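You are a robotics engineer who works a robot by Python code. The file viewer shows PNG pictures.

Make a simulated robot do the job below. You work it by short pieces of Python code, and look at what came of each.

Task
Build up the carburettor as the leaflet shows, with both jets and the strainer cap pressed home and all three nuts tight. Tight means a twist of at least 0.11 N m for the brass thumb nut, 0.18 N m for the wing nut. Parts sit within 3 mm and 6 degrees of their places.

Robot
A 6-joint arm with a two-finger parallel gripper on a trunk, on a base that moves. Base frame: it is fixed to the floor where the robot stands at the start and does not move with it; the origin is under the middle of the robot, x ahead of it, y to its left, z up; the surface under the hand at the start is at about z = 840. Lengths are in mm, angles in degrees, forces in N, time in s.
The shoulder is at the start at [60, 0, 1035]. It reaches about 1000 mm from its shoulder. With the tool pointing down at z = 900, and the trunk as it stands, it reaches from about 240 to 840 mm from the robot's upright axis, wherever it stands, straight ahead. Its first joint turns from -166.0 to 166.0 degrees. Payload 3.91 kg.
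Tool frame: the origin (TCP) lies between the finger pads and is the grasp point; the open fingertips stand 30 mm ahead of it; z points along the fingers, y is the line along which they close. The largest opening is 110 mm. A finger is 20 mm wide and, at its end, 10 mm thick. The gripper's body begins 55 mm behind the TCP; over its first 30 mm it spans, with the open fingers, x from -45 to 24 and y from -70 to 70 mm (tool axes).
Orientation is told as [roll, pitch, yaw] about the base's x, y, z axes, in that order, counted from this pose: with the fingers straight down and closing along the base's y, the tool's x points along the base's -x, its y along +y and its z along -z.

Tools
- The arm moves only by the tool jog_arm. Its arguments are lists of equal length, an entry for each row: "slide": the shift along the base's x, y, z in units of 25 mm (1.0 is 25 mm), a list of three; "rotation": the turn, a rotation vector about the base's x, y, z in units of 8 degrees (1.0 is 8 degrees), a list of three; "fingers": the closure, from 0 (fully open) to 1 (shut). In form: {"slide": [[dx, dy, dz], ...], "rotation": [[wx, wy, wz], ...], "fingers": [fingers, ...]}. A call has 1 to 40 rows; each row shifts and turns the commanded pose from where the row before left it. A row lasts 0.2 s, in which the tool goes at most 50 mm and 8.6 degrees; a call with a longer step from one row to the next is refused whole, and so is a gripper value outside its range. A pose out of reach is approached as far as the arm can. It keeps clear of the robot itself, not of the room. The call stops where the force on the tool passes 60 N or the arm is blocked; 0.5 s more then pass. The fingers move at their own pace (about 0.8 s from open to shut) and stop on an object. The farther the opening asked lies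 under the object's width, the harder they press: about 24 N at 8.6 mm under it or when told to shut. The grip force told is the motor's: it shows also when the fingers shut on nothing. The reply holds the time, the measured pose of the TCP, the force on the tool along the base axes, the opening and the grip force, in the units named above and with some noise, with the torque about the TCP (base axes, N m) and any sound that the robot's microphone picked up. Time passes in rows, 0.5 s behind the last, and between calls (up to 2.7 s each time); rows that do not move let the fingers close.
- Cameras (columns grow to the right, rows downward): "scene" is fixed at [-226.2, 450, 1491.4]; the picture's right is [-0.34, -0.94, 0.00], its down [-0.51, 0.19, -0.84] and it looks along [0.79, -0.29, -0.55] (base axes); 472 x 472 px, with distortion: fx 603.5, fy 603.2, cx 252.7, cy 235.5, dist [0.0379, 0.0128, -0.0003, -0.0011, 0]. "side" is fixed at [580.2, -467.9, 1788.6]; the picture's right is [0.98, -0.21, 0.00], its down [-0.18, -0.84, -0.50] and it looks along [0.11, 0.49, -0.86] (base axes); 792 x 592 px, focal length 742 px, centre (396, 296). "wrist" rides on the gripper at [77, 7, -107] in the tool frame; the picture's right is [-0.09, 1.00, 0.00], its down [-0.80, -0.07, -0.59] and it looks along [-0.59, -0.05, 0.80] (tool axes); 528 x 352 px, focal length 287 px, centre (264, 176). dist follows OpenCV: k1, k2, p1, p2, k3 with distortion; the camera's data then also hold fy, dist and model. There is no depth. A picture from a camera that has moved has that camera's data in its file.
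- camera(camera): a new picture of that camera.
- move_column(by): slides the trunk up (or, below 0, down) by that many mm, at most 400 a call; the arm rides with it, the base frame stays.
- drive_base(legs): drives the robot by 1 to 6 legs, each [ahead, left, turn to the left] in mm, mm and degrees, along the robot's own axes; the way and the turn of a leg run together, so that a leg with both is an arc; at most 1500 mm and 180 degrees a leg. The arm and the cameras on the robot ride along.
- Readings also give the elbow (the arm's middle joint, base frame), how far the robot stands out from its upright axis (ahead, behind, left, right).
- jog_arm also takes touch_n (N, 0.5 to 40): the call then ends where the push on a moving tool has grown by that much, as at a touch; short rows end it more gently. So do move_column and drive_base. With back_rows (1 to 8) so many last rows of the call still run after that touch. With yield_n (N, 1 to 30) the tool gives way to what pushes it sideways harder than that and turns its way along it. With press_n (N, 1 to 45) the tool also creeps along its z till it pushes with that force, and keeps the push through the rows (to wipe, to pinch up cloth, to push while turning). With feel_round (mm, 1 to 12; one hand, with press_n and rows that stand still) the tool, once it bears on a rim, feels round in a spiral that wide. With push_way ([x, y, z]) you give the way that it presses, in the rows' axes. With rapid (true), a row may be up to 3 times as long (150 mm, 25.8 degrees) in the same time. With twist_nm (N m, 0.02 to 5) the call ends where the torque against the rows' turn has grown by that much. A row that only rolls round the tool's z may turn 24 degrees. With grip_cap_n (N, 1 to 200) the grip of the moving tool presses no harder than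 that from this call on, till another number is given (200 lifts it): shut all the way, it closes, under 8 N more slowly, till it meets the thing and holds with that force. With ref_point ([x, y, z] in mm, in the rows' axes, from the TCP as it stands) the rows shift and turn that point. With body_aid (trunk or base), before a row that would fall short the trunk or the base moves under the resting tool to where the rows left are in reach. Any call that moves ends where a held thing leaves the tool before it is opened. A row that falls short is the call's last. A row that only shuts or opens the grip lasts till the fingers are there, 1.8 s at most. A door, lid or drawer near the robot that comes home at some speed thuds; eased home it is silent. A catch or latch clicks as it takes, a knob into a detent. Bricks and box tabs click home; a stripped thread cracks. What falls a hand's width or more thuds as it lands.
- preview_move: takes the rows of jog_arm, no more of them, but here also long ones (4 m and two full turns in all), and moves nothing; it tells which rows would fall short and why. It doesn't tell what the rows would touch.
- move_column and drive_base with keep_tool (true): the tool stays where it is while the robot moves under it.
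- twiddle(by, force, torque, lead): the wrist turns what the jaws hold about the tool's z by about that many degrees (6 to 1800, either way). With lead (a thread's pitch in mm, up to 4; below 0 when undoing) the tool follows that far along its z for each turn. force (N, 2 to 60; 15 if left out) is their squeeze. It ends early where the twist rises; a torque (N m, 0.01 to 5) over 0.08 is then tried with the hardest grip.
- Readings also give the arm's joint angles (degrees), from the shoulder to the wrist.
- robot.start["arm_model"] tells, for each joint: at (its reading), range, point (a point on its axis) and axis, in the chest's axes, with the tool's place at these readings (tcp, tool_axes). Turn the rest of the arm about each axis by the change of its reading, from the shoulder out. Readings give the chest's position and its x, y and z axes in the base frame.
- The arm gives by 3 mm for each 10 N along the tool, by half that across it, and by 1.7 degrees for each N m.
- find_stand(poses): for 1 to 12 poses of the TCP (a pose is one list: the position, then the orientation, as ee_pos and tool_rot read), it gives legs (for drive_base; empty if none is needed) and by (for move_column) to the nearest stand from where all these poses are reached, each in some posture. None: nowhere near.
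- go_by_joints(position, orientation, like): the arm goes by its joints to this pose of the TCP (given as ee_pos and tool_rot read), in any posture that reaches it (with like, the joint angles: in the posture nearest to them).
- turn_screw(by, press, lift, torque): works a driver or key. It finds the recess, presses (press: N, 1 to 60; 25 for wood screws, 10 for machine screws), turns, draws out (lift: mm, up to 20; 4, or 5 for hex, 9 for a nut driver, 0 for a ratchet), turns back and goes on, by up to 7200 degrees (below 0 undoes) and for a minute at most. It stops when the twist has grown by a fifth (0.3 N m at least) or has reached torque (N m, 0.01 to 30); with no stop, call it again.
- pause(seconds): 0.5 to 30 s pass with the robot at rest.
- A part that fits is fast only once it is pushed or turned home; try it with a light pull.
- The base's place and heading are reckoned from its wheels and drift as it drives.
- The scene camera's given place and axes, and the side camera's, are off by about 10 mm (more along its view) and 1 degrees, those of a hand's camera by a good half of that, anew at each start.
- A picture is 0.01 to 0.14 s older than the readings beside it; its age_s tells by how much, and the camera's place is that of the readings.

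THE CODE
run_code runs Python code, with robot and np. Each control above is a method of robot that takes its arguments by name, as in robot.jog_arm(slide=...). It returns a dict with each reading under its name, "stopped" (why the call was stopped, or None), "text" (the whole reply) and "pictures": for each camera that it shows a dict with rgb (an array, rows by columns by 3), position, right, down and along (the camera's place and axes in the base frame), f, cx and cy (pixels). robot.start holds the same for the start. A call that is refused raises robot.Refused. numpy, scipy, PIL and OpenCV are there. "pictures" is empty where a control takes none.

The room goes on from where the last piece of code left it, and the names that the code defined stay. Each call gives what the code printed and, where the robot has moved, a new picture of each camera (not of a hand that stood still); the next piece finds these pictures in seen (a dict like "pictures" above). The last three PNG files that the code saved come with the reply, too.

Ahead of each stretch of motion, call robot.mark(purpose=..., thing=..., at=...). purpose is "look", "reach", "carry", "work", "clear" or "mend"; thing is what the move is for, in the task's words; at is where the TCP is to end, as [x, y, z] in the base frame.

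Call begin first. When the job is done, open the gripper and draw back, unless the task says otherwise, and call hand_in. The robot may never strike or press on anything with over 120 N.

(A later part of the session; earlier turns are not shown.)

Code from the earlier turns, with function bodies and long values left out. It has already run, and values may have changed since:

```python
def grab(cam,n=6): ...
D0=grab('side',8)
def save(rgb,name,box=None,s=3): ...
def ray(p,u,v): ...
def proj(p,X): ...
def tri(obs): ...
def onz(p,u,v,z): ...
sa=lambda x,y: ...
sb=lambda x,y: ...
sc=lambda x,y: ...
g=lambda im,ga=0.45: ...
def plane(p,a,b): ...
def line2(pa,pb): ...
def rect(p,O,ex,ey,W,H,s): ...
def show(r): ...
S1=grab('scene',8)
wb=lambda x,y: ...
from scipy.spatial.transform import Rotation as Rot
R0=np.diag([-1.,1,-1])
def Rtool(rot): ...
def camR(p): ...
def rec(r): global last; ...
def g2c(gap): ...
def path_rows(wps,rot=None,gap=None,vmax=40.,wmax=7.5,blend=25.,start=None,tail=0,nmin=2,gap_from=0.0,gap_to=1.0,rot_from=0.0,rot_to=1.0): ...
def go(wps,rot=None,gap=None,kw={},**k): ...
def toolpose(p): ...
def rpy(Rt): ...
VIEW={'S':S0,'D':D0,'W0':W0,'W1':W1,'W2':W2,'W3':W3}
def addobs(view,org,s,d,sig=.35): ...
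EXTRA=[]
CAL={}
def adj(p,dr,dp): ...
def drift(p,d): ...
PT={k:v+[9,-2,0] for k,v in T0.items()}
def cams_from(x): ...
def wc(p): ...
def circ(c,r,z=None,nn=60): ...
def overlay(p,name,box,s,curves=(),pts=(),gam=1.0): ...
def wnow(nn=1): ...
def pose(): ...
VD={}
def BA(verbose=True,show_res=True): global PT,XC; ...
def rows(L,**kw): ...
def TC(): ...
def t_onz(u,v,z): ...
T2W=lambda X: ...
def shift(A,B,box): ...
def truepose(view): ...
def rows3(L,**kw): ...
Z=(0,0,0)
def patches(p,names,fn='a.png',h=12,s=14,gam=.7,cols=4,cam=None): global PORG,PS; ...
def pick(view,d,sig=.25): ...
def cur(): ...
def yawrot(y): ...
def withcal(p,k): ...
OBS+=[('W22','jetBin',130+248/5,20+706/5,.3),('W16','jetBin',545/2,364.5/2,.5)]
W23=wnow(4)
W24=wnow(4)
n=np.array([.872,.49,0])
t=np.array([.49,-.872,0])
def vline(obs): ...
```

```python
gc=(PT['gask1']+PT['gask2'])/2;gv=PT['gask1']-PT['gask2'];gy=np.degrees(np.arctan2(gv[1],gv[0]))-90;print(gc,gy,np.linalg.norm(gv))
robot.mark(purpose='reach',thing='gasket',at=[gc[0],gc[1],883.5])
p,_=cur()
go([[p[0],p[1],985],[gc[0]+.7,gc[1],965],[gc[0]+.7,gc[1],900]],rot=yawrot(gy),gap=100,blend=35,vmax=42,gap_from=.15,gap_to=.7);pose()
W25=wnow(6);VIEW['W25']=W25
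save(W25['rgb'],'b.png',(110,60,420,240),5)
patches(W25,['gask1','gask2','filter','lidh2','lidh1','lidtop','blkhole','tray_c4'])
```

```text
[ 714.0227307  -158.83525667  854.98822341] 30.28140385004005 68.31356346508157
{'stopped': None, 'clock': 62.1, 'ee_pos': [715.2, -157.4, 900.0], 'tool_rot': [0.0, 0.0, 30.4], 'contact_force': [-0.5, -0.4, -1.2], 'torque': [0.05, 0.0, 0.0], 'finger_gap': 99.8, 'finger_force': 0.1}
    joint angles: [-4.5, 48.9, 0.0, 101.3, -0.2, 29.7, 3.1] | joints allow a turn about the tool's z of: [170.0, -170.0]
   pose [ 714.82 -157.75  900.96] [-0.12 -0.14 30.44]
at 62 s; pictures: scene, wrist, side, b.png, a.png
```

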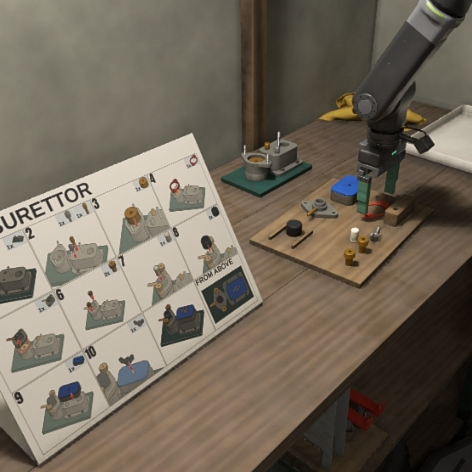

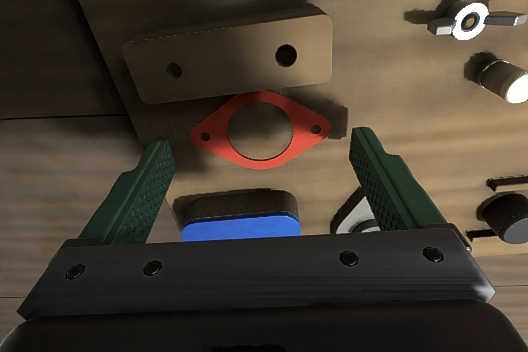

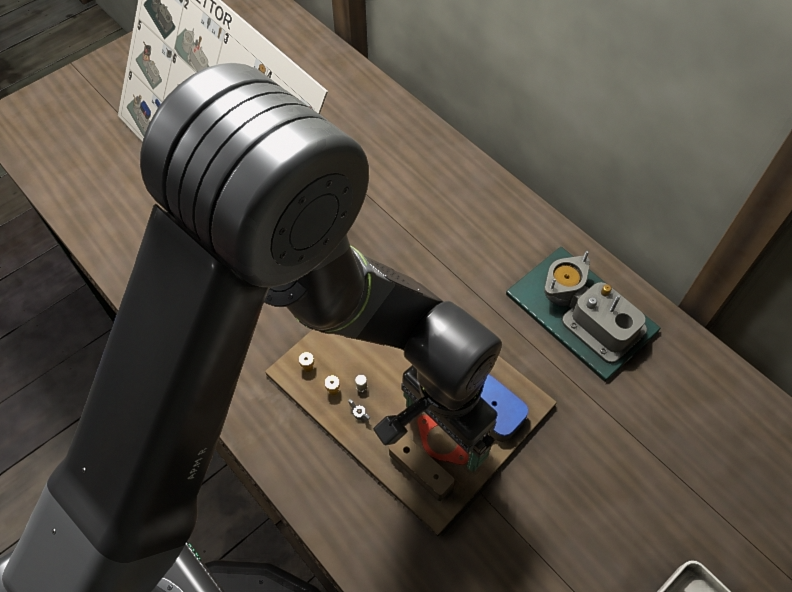

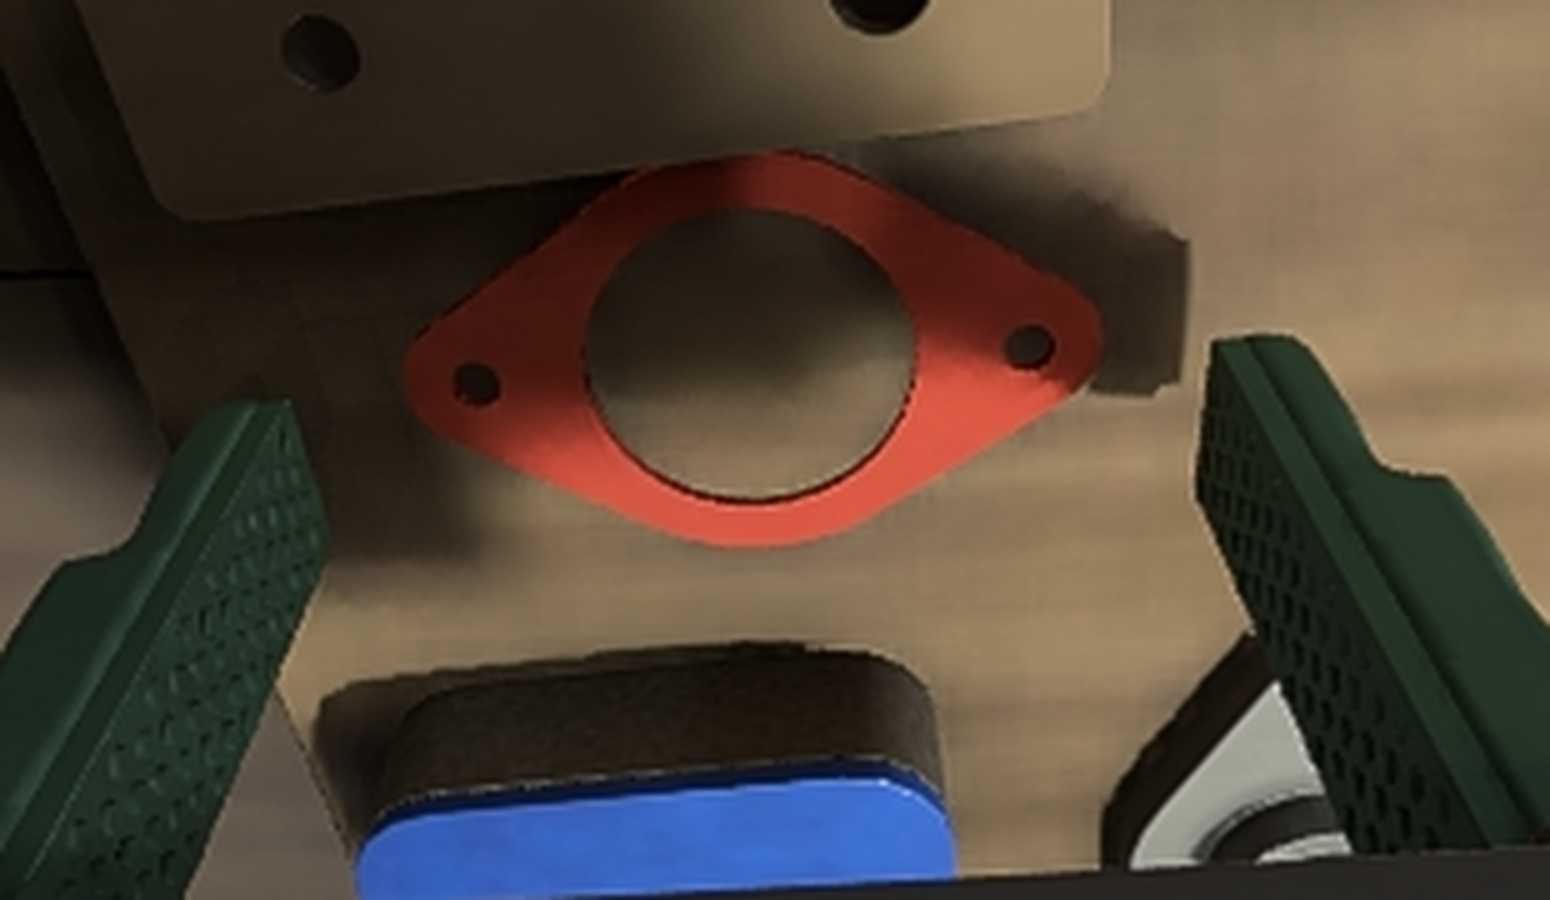

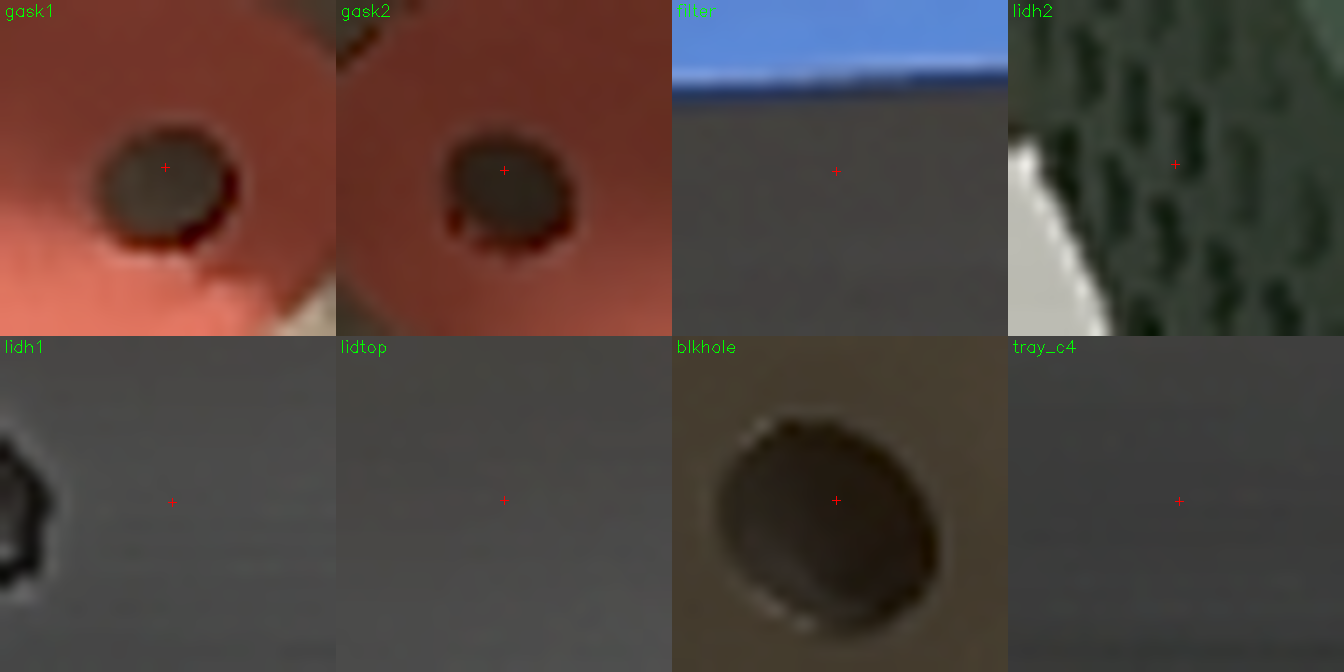

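```python
pick('W25',{'gask1':(168,189),'gask2':(510,194),'blkhole':(828,528)})
OBS+=[('W25','blkhole2',286.3,55.6,.4),('W19','blkhole2',134/3,104/3,.4),('D','blkhole2',406.0,450.2,.7)]
EXTRA.append(lambda d:np.array([(d['blkhole2'][2]-880.3)/.5,(d['blkhole2'][0]-d['jetB'][0])/.3,(d['blkhole2'][1]-d['jetB'][1])/.3]))
BA(['gask1','gask2','blkhole2'])
p,Rt=truepose('W25');print(p.round(2),rpy(Rt).round(2))
gc=(PT['gask1']+PT['gask2'])/2;gv=PT['gask1']-PT['gask2'];gy=np.degrees(np.arctan2(gv[1],gv[0]))-90
d=gc-p;print(d.round(2),gy)
tilt=np.degrees(Rot.from_matrix(Rot.from_euler('z',gy,degrees=True).as_matrix()@R0@Rt.T).as_rotvec());print(tilt.round(2))
```

```text
mount [-0.2   0.48 -0.46  0.71 -2.44 -8.32] [0.08 0.07 0.07 0.24 0.48 0.59] drift [ 6.28 -5.02 -0.36 -0.56  0.13  0.06] fing [-0.81  0.9  -1.71  0.  ] cost 96.2 n 358
  res D pl1 [ 0.1 -1.2]
  res W1 pl1 [-1.5  0.2]
  res S float2 [-1.6  1.2]
gask1 [ 696.9 -129.3  854.5] [0.4 0.3 0.4]
gask2 [ 731.3 -188.2  854.5] [0.5 0.4 0.5]
blkhole2 [ 662.4 -170.6  880.5] [0.5 0.4 0.4]
[ 714.11 -158.29  900.85] [-0.12 -0.12 30.4 ]
[-2.000e-02 -4.400e-01 -4.634e+01] 30.303622153404532
[ 0.04  0.17 -0.1 ]
at 62 s; pictures: none, as the robot has not moved
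```

```python
rows3([((0,-.4,-8),(.04,.12,-.1),g2c(96)),((0,0,-4),Z,None)]+[((0,0,-1.5),Z,None)]*6,touch_n=2.5);pose()
W26=wnow(6)
save(g(W26['rgb'],.7),'b.png',(140,90,390,200),6)
```

```text
{'stopped': "stopped in row 7: the force on the tool changed by as much as was asked; the commanded pose now lies on the row's line, as far along as the tool got", 'clock': 64.2, 'ee_pos': [715.4, -158.5, 882.1], 'tool_rot': [0.0, 0.1, 30.5], 'contact_force': [-0.1, -0.1, 2.1], 'torque': [0.01, 0.02, 0.01], 'finger_gap': 95.6, 'finger_force': 0.2}
    joint angles: [-4.4, 51.5, 0.0, 101.0, 0.0, 27.6, 2.9] | joints allow a turn about the tool's z of: [170.0, -170.0] | stopped in row 7: the force on the tool changed by as much as was asked; the commanded pose now lies on the row's line, as far along as the tool got
   pose [ 714.16 -158.7   881.92] [ 0.08  0.07 30.46]
at 64 s; pictures: scene, wrist, side, b.png
```

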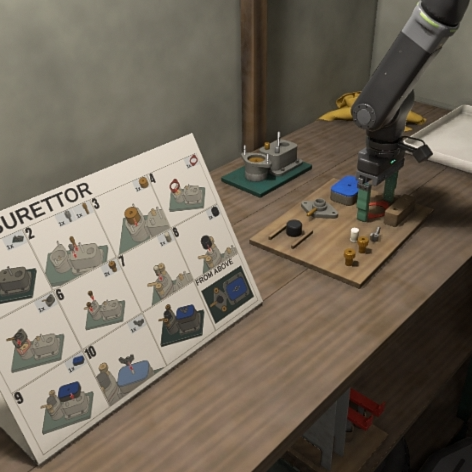

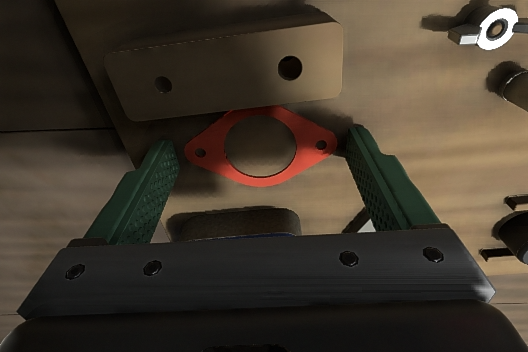

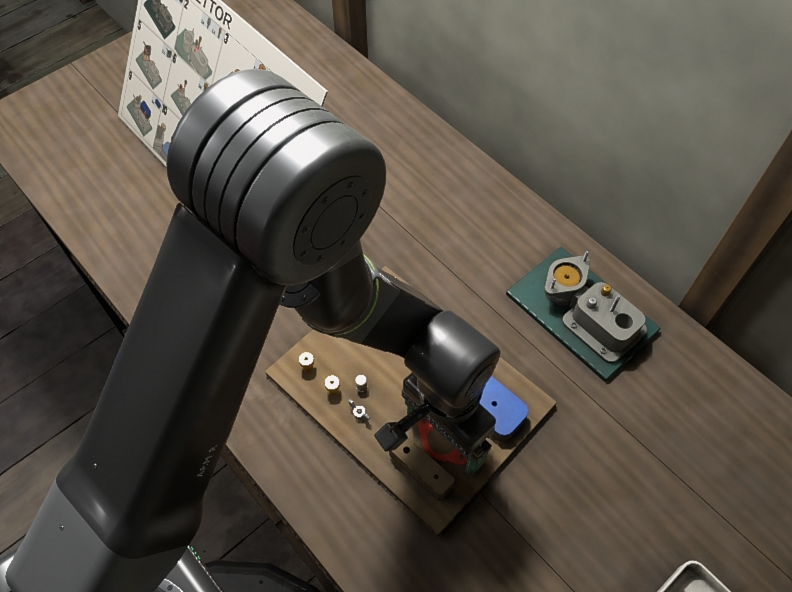

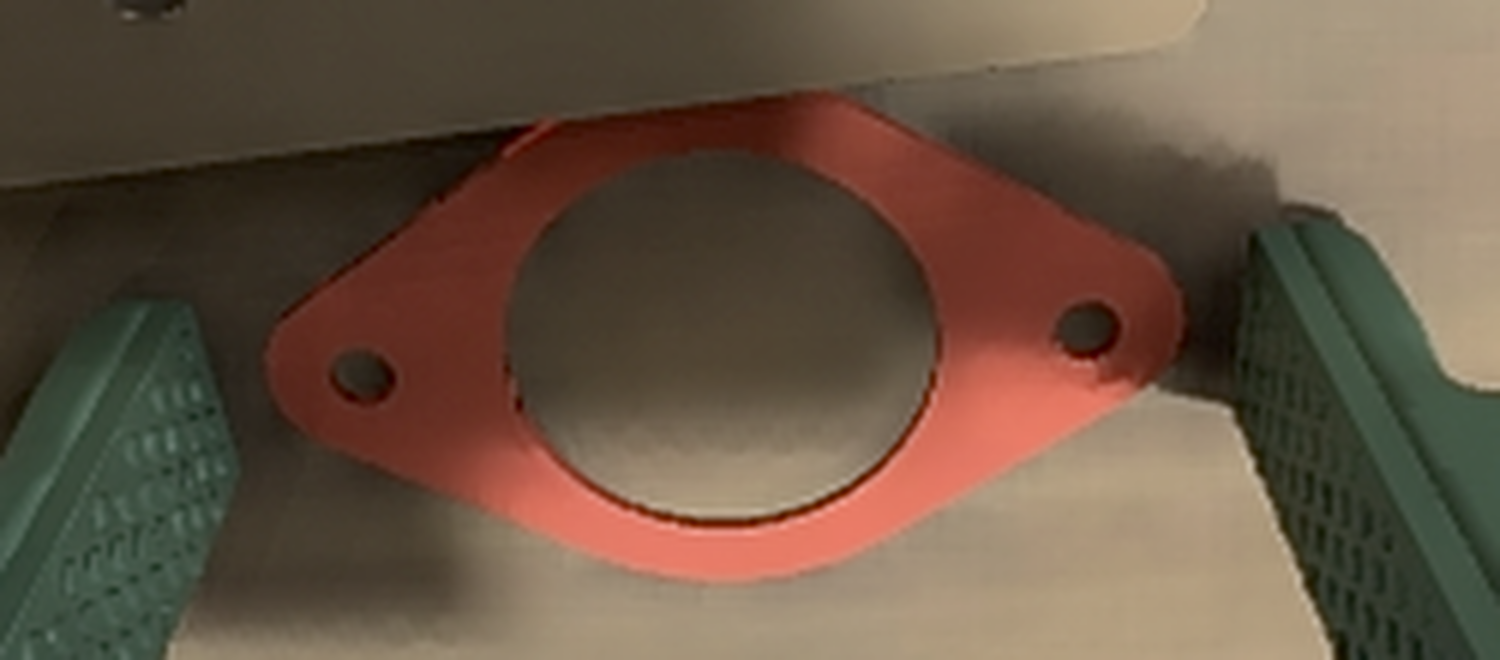

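```python
rows([(0,0,0,0,1.0),(0,0,0,0,None),(0,0,0,0,None)],grip_cap_n=7);pose()
W27=wnow(4)
save(g(W27['rgb'],.7),'b.png',(140,90,390,200),6)
```

```text
{'stopped': None, 'clock': 65.8, 'ee_pos': [715.2, -158.4, 882.3], 'tool_rot': [0.3, 0.0, 30.4], 'contact_force': [-0.8, -0.1, 0.9], 'torque': [-0.02, 0.0, -0.05], 'finger_gap': 84.9, 'finger_force': 6.5}
    mean force: [-0.13, 0.04, 0.65] | joint angles: [-4.3, 51.4, 0.0, 101.1, 0.4, 27.4, 2.4] | joints allow a turn about the tool's z of: [170.0, -170.0]
   pose [ 715.   -158.45  882.35] [ 0.17 -0.16 30.38]
at 66 s; pictures: scene, wrist, side, b.png
```

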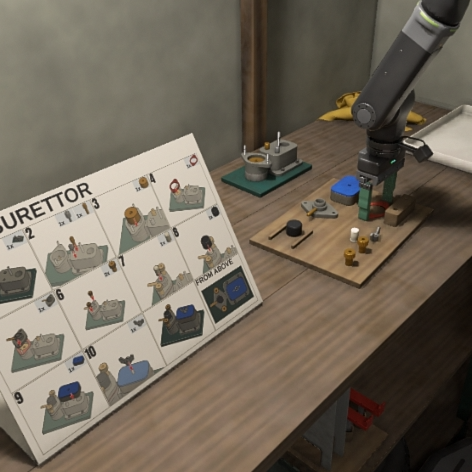

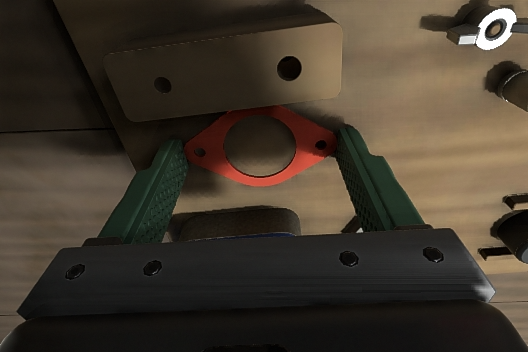

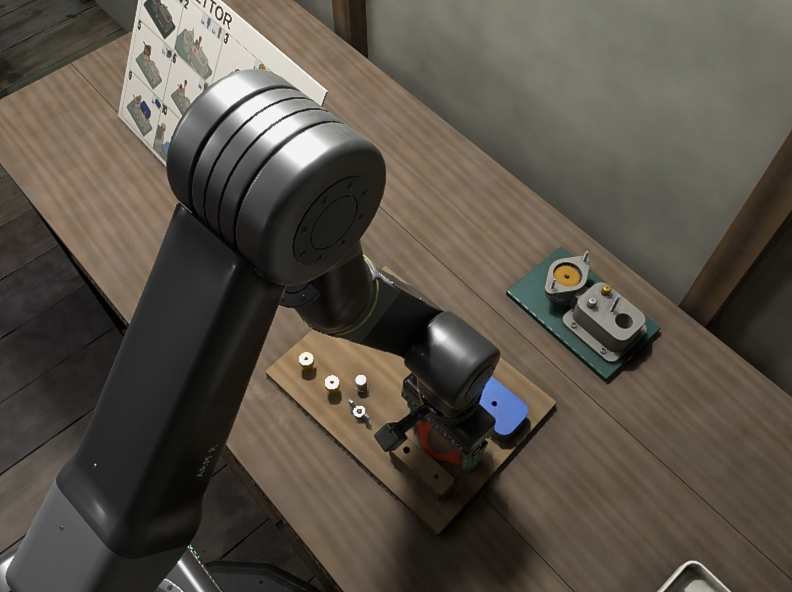

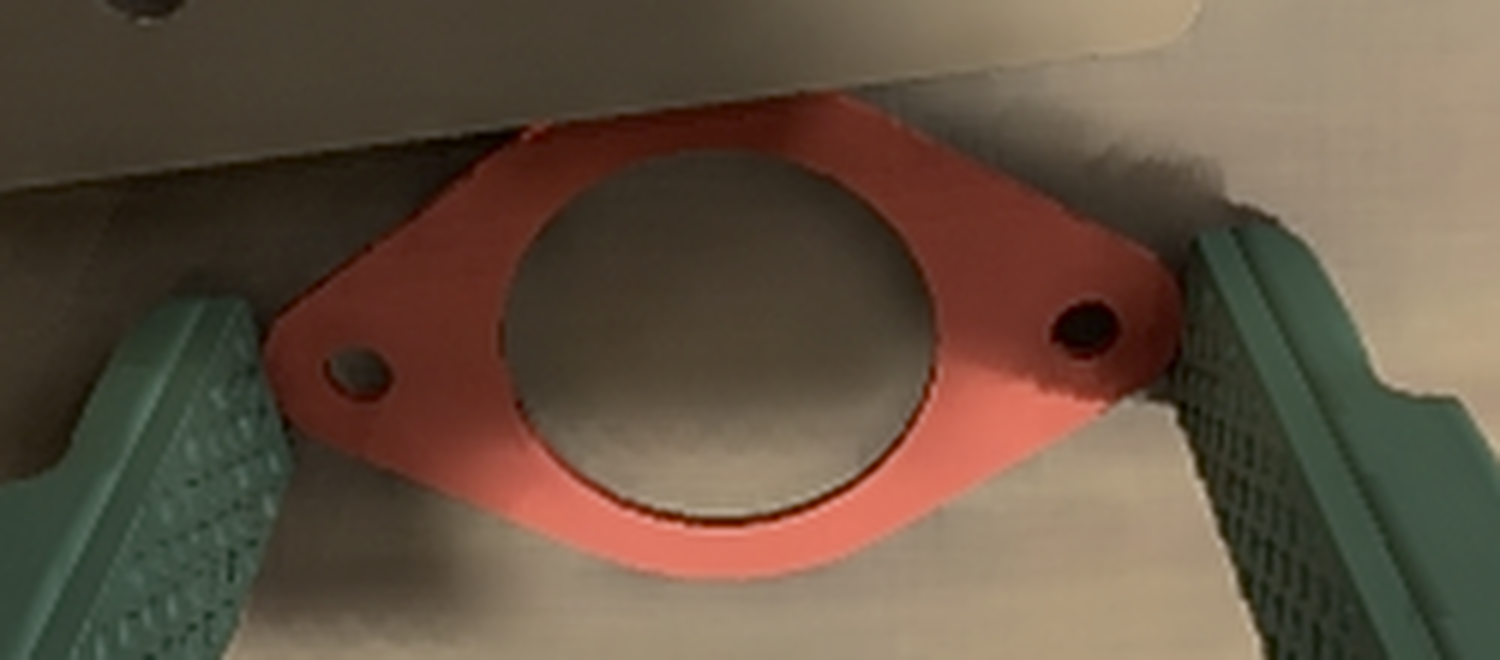

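```python
cen=(PT['studNtop']+PT['studFtop'])/2;sv=PT['studFtop']-PT['studNtop'];cy=np.degrees(np.arctan2(sv[1],sv[0]));print(cen,cy,np.linalg.norm(sv))
robot.mark(purpose='carry',thing='gasket',at=[cen[0],cen[1],930])
p,_=cur()
go([[p[0],p[1],960],[cen[0]-12,cen[1]-7,992],[cen[0]-1,cen[1]-.3,960]],rot=yawrot(cy+90),blend=30,vmax=26,rot_from=.14,rot_to=.92);pose()
W28=wnow(6);VIEW['W28']=W28
save(g(W28['rgb'],.7),'b.png',(140,10,390,220),6)
patches(W28,['studNtop','studFtop','jetSin','jetBin','studtop','pintop','pl1','pl2'])
```

```text
[942.59161876  21.01921596 919.88672553] 28.55123991865482 68.39656581974806
{'stopped': None, 'clock': 69.9, 'ee_pos': [940.8, 20.3, 960.2], 'tool_rot': [0.0, 0.3, 118.4], 'contact_force': [0.2, 0.4, -0.3], 'torque': [0.02, 0.01, -0.05], 'finger_gap': 85.0, 'finger_force': 6.4}
    joint angles: [-6.4, 69.1, 0.0, 38.7, -0.3, 72.2, -82.9] | joints allow a turn about the tool's z of: [250.0, -90.0]
   pose [941.06  21.33 959.96] [3.0000e-02 1.4000e-01 1.1838e+02]
at 70 s; pictures: scene, wrist, side, b.png, a.png
```

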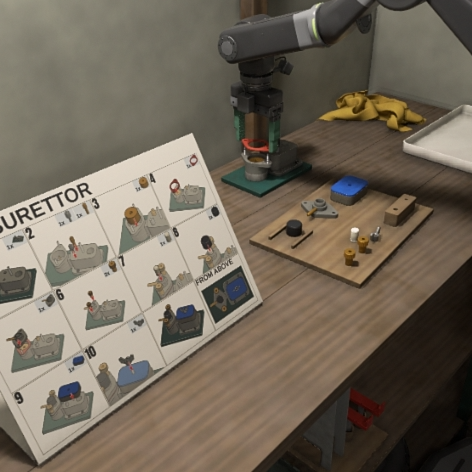

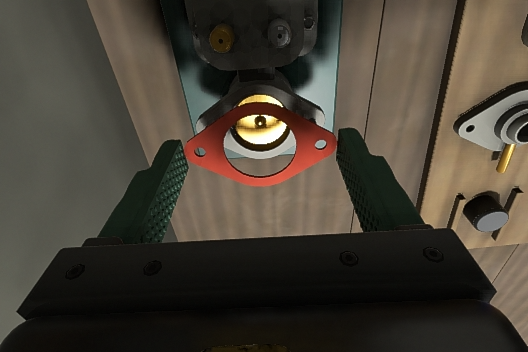

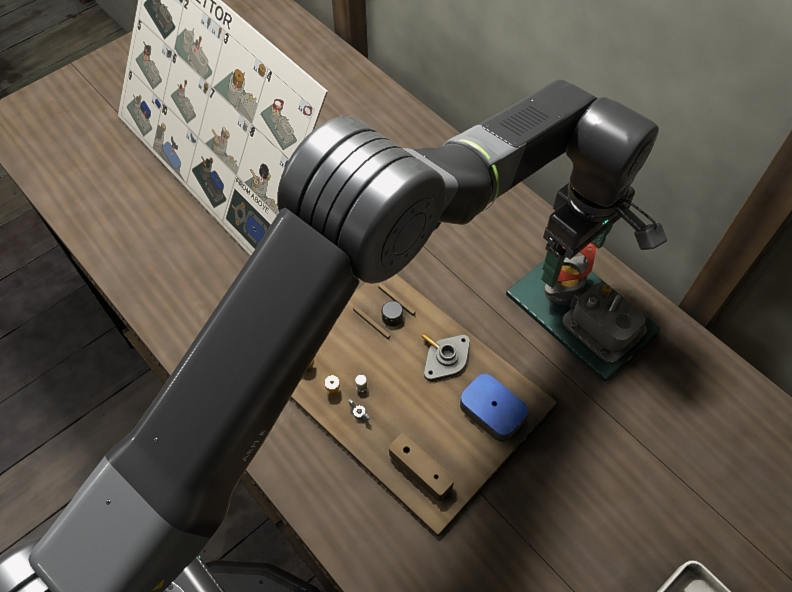

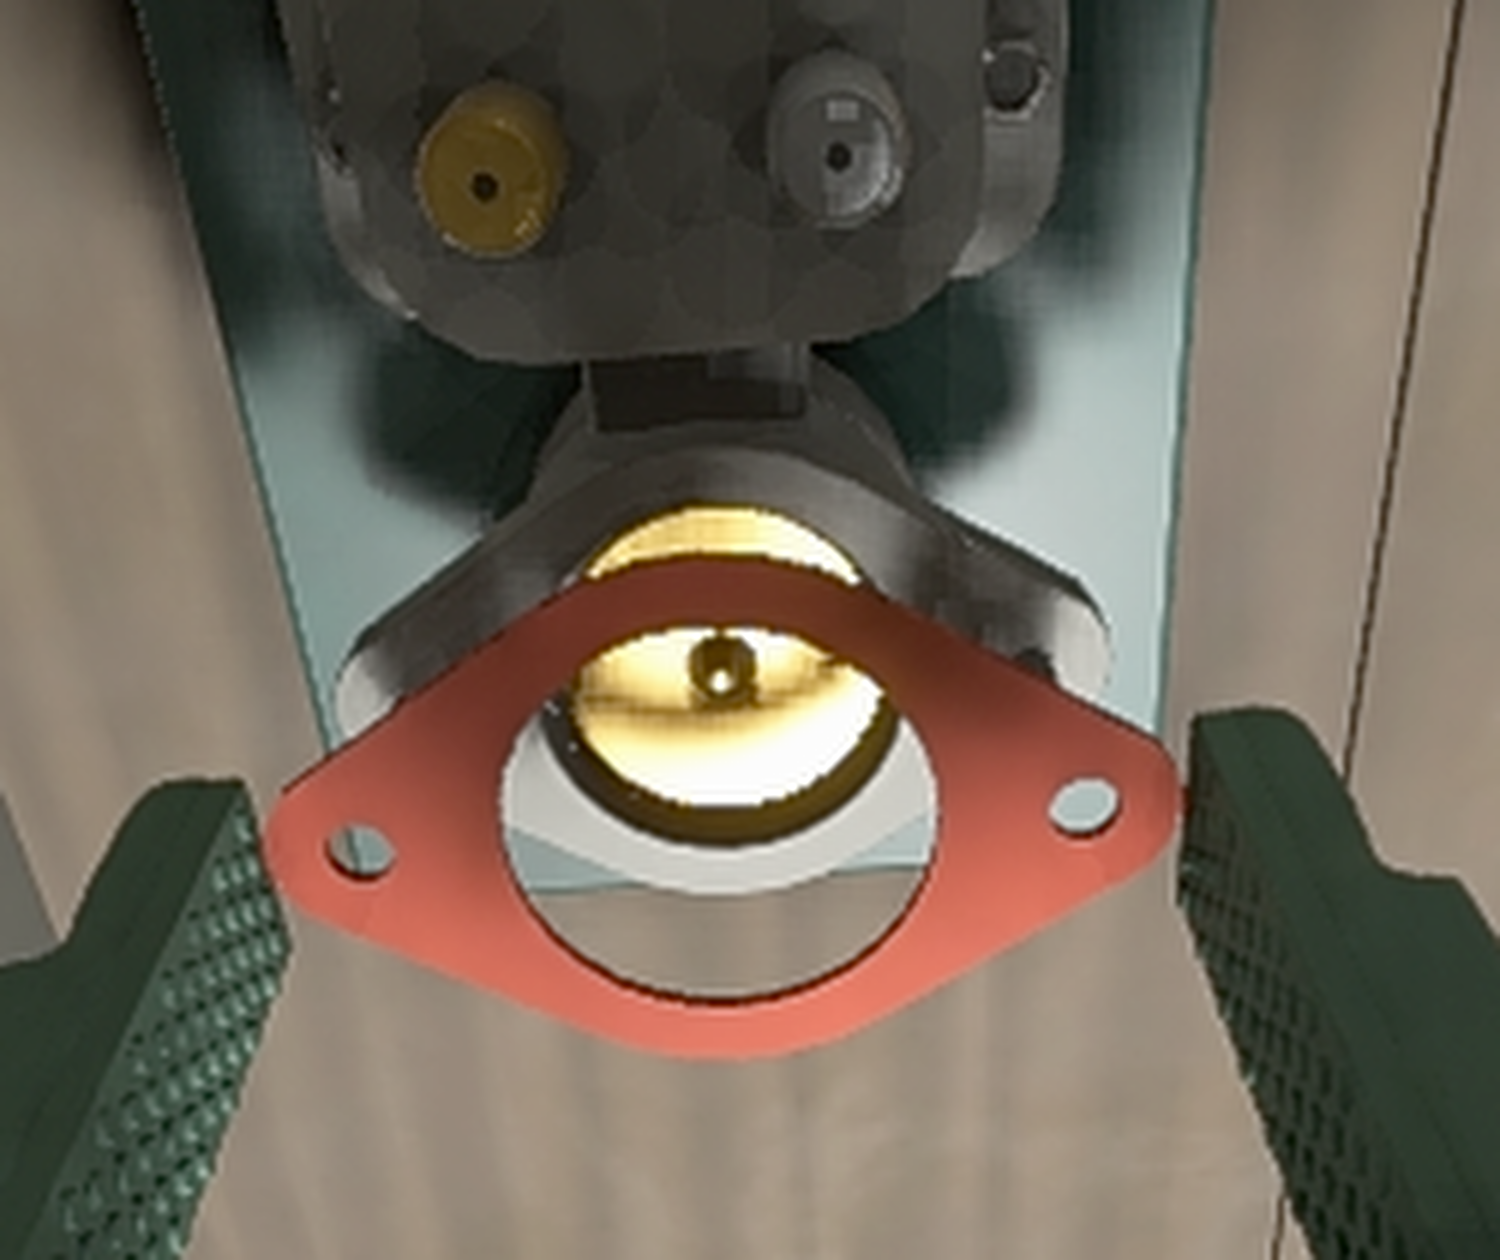

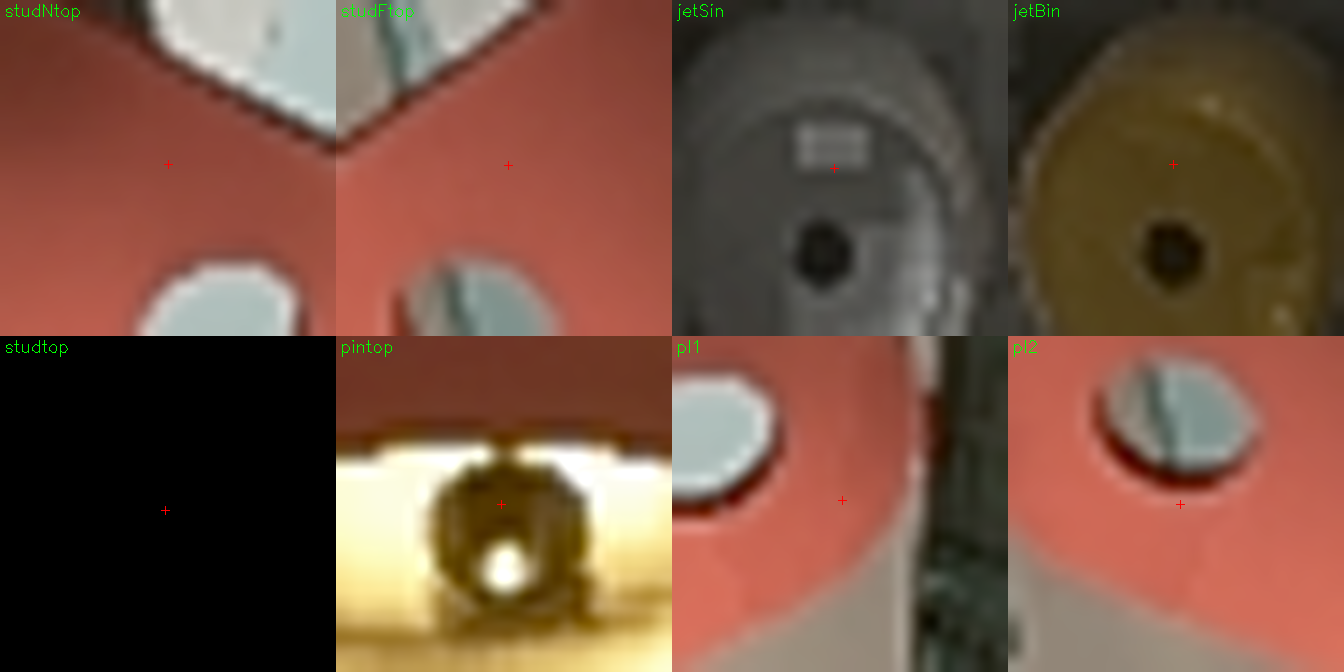

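```python
pick('W28',{'jetSin':(822,255),'jetBin':(1172,255),'pintop':(505,566)})
patches(W28,['bolt1','lidh1','lidtop','cap','tray_c1','lidh2'],fn='a.png',h=24,s=9,cols=3)
```

```text
at 70 s; pictures: a.png
```

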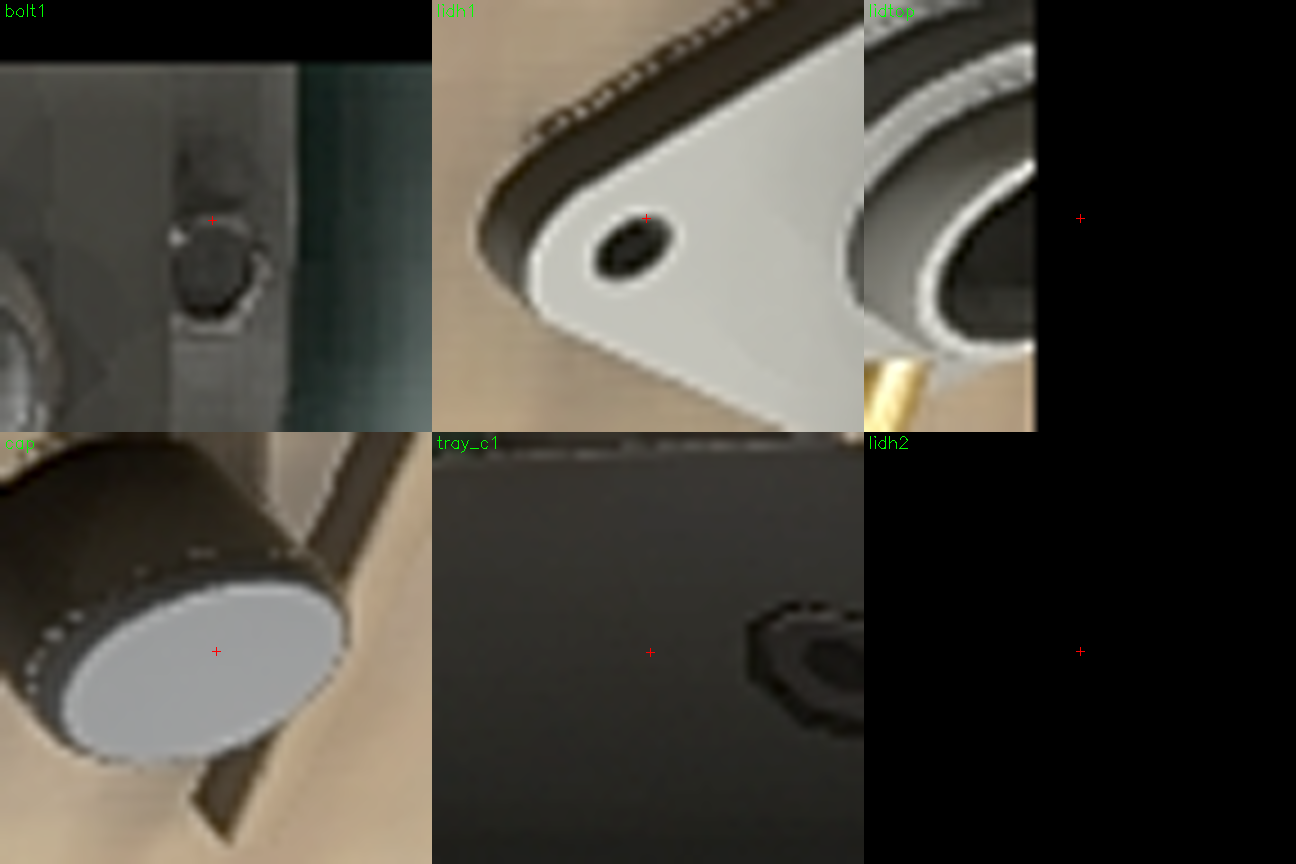

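```python
pick('W28',{'bolt1':(212,271),'lidh1':(633,248),'cap':(203,672)},.3)
BA(['studNtop','studFtop','pintop','jetSin','jetBin','gask1'])
print({k:v.round(2) for k,v in VD.items()})
p,Rt=truepose('W28');print(p.round(2),rpy(Rt).round(2))
hL=(140+361/6,10+853/6);hR=(140+1085/6,10+807/6)
for zt in (27.5,28.2):
    a=t_onz(*hL,zt);b=t_onz(*hR,zt);print(zt,a.round(2),b.round(2),np.linalg.norm(a-b).round(2))
    print('  far',(PT['studFtop']-T2W([a[0],a[1],40])).round(2),'near',(PT['studNtop']-T2W([b[0],b[1],40])).round(2))
```

```text
mount [-0.18  0.51 -0.49  0.68 -2.58 -8.43] [0.08 0.07 0.07 0.23 0.46 0.58] drift [ 6.17 -5.17 -0.36 -0.55  0.14  0.06] fing [-0.78  1.02 -1.33 -0.05] cost 102.2 n 370
  res D pl1 [ 0.1 -1.2]
  res W1 pl1 [-1.5  0.2]
  res S float2 [-1.6  1.3]
studNtop [912.2   4.8 920.1] [0.4 0.3 0.6]
studFtop [972.2  37.5 919.9] [0.5 0.4 0.6]
pintop [942.   21.  895.9] [0.5 0.4 0.6]
jetSin [955.  -34.5 912.5] [0.4 0.3 0.6]
jetBin [981.4 -20.4 912.8] [0.5 0.4 0.6]
gask1 [ 696.6 -129.3  854.5] [0.4 0.3 0.4]
{'W1': array([ 0.02,  0.04, -0.02,  0.22, -0.15, -0.24]), 'W2': array([-0.03,  0.01, -0.02, -0.08,  0.19, -0.31]), 'W3': array([-0.01, -0.02,  0.02, -0.1 ,  0.9 , -0.82]), 'W0': array([-0.02, -0.03, -0.02, -0.02,  0.27, -0.32]), 'W4': array([-0.  , -0.02,  0.1 ,  0.32, -0.04,  0.32]), 'W6': array([ 0.05,  0.03, -0.03,  0.45, -0.23,  0.26]), 'W7': array([ 0.02,  0.  ,  0.01,  0.52, -0.29, -0.12]), 'W8': array([-0.02, -0.  ,  0.02, -0.04,  0.04, -0.16]), 'W10': array([-0.02,  0.02,  0.02,  0.25, -1.1 , -0.41]), 'W11': array([-0.02,  0.03,  0.06, -0.35,  0.17, -0.42]), 'W13': array([ 0.03,  0.03, -0.02,  0.59, -0.48, -0.02]), 'W12': array([-0.03,  0.02, -0.01,  0.33,  1.91,  0.03]), 'W16': array([-0.02, -0.06, -0.07, -0.06,  0.28,  0.55]), 'W19': array([ 0.03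, -0.03,  0.  , -0.59,  0.4 ,  0.37]), 'W20': array([-0.02,  0.01, -0.06, -0.44, -0.51,  0.5 ]), 'W22': array([0.01, 0.03, 0.01, 0.06, 0.13, 0.18]), 'W25': array([ 0.02, -0.02,  0.03,  0.02, -0.8 ,  0.33]), 'W28': array([ 0.04, -0.01,  0.02,  0.35, -1.99, -0.98])}
[941.86  19.82 959.35] [4.0000e-02 1.8000e-01 1.1836e+02]
27.5 [  1.2  -34.01  27.5 ] [ 1.02 33.8  27.5 ] 67.81
  far [-0.15  2.73  0.58] near [-0.43  2.05  0.69]
28.2 [  0.78 -34.22  28.2 ] [ 0.6  33.93 28.2 ] 68.15
  far [-0.14  2.26  0.59] near [-0.12  1.74  0.69]
at 70 s; pictures: none, as the robot has not moved
```

```python
rows([(-.15,2.0,-4,.35,None),(0,0,-3.3,0,None)]);pose()
W29=wnow(6);VIEW['W29']=W29
save(g(W29['rgb'],.7),'b.png',(170,110,350,190),8)
patches(W29,['studNtop','studFtop','jetSin','jetBin','bolt1','pintop','lidh1','cap'])
```

```text
{'stopped': None, 'clock': 70.5, 'ee_pos': [940.5, 21.3, 952.3], 'tool_rot': [0.1, 0.4, 118.9], 'contact_force': [-0.4, 0.3, -0.7], 'torque': [-0.01, 0.0, -0.02], 'finger_gap': 85.0, 'finger_force': 6.8}
    joint angles: [-6.6, 69.7, 0.0, 38.6, -0.3, 71.7, -83.3] | joints allow a turn about the tool's z of: [250.0, -90.0]
   pose [940.74  21.74 951.78] [  0.2    0.19 118.87]
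at 71 s; pictures: scene, wrist, side, b.png, a.png
```

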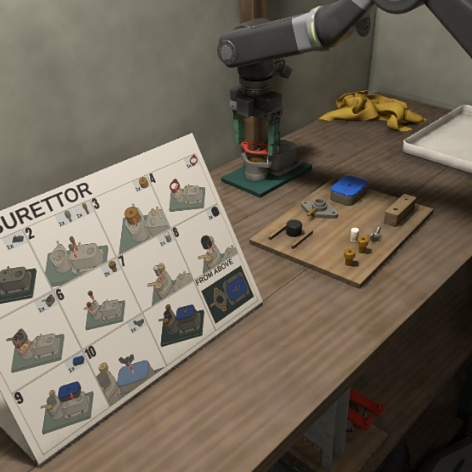

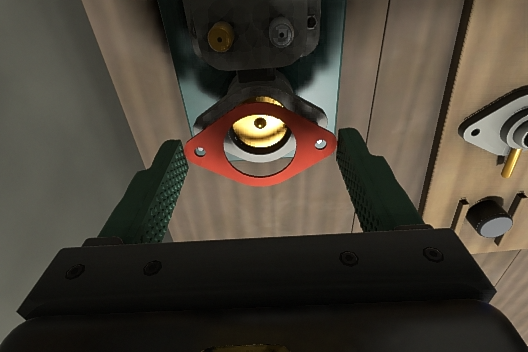

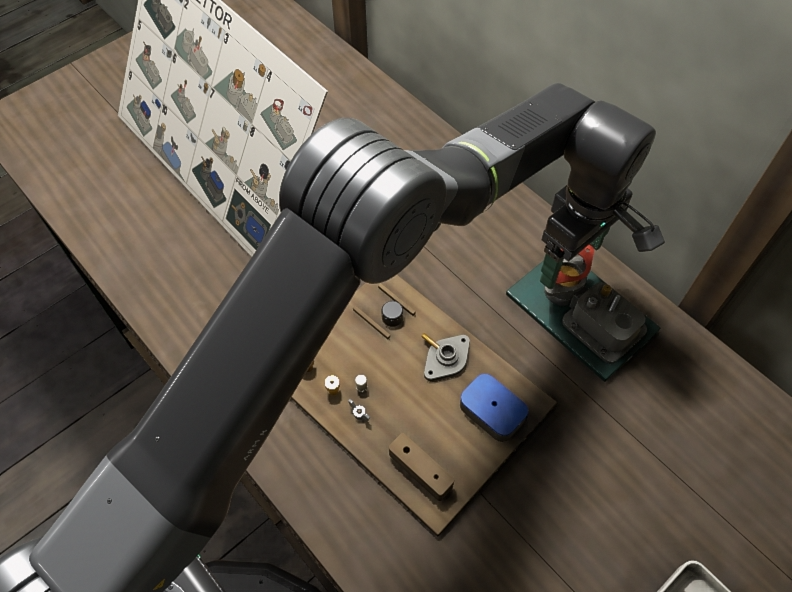

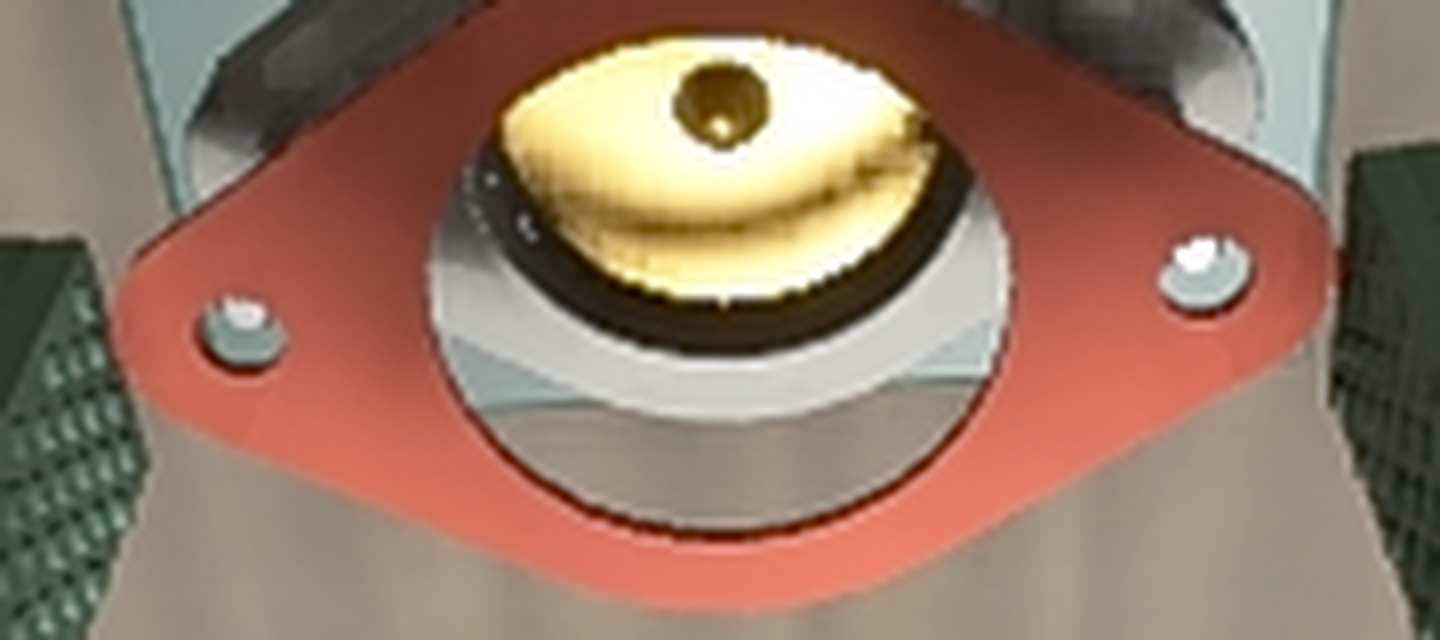

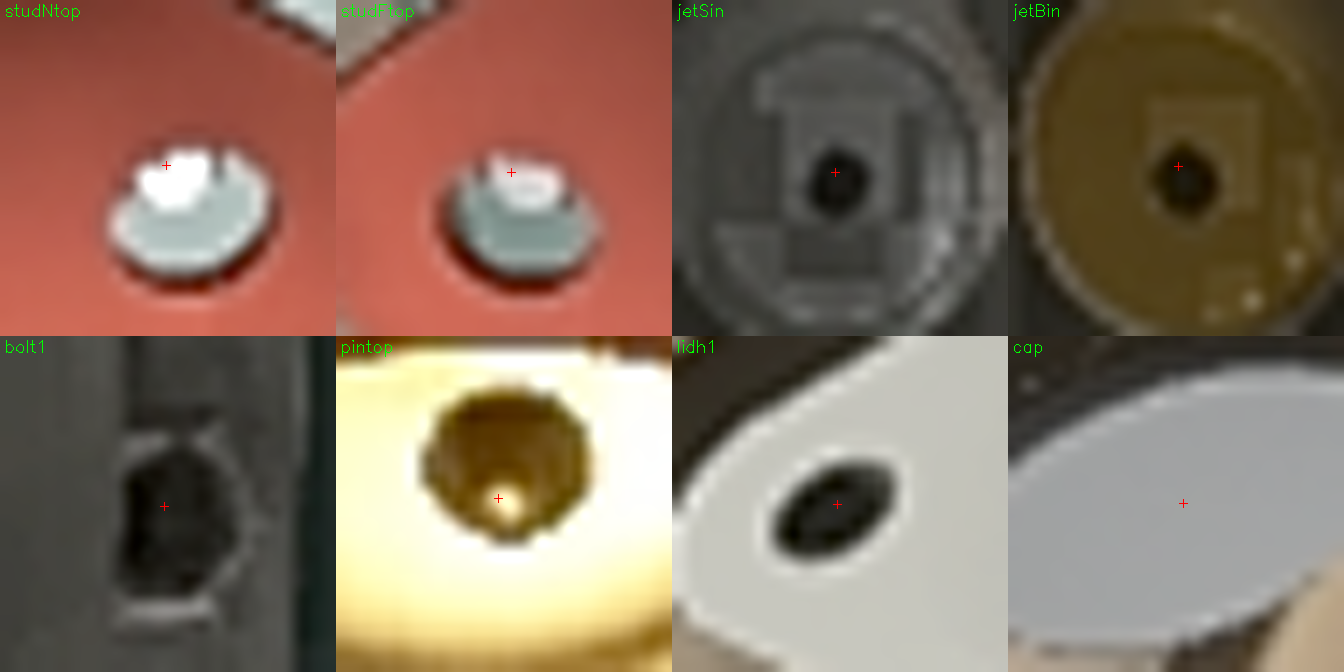

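```python
pick('W29',{'jetSin':(838,184),'jetBin':(1186,181),'lidh1':(833,511),'pintop':(507,503)})
rows([(0,0,-1.5,0,None)]*4+[(0,0,-3.5,0,None)]*4+[(0,0,-1.2,0,None)]*4,touch_n=2.2);pose()
W30=wnow(6)
save(g(W30['rgb'],.7),'b.png',(170,90,350,200),8)
```

```text
{'stopped': None, 'clock': 73.6, 'ee_pos': [940.4, 22.5, 927.3], 'tool_rot': [0.1, 0.4, 118.8], 'contact_force': [0.3, 0.9, -0.2], 'torque': [-0.02, -0.01, 0.01], 'finger_gap': 85.1, 'finger_force': 6.9}
    joint angles: [-6.6, 71.6, 0.0, 38.7, -0.3, 69.7, -83.2] | joints allow a turn about the tool's z of: [250.0, -90.0]
   pose [940.83  22.09 927.59] [  0.19   0.15 118.84]
at 74 s; pictures: scene, wrist, side, b.png
```

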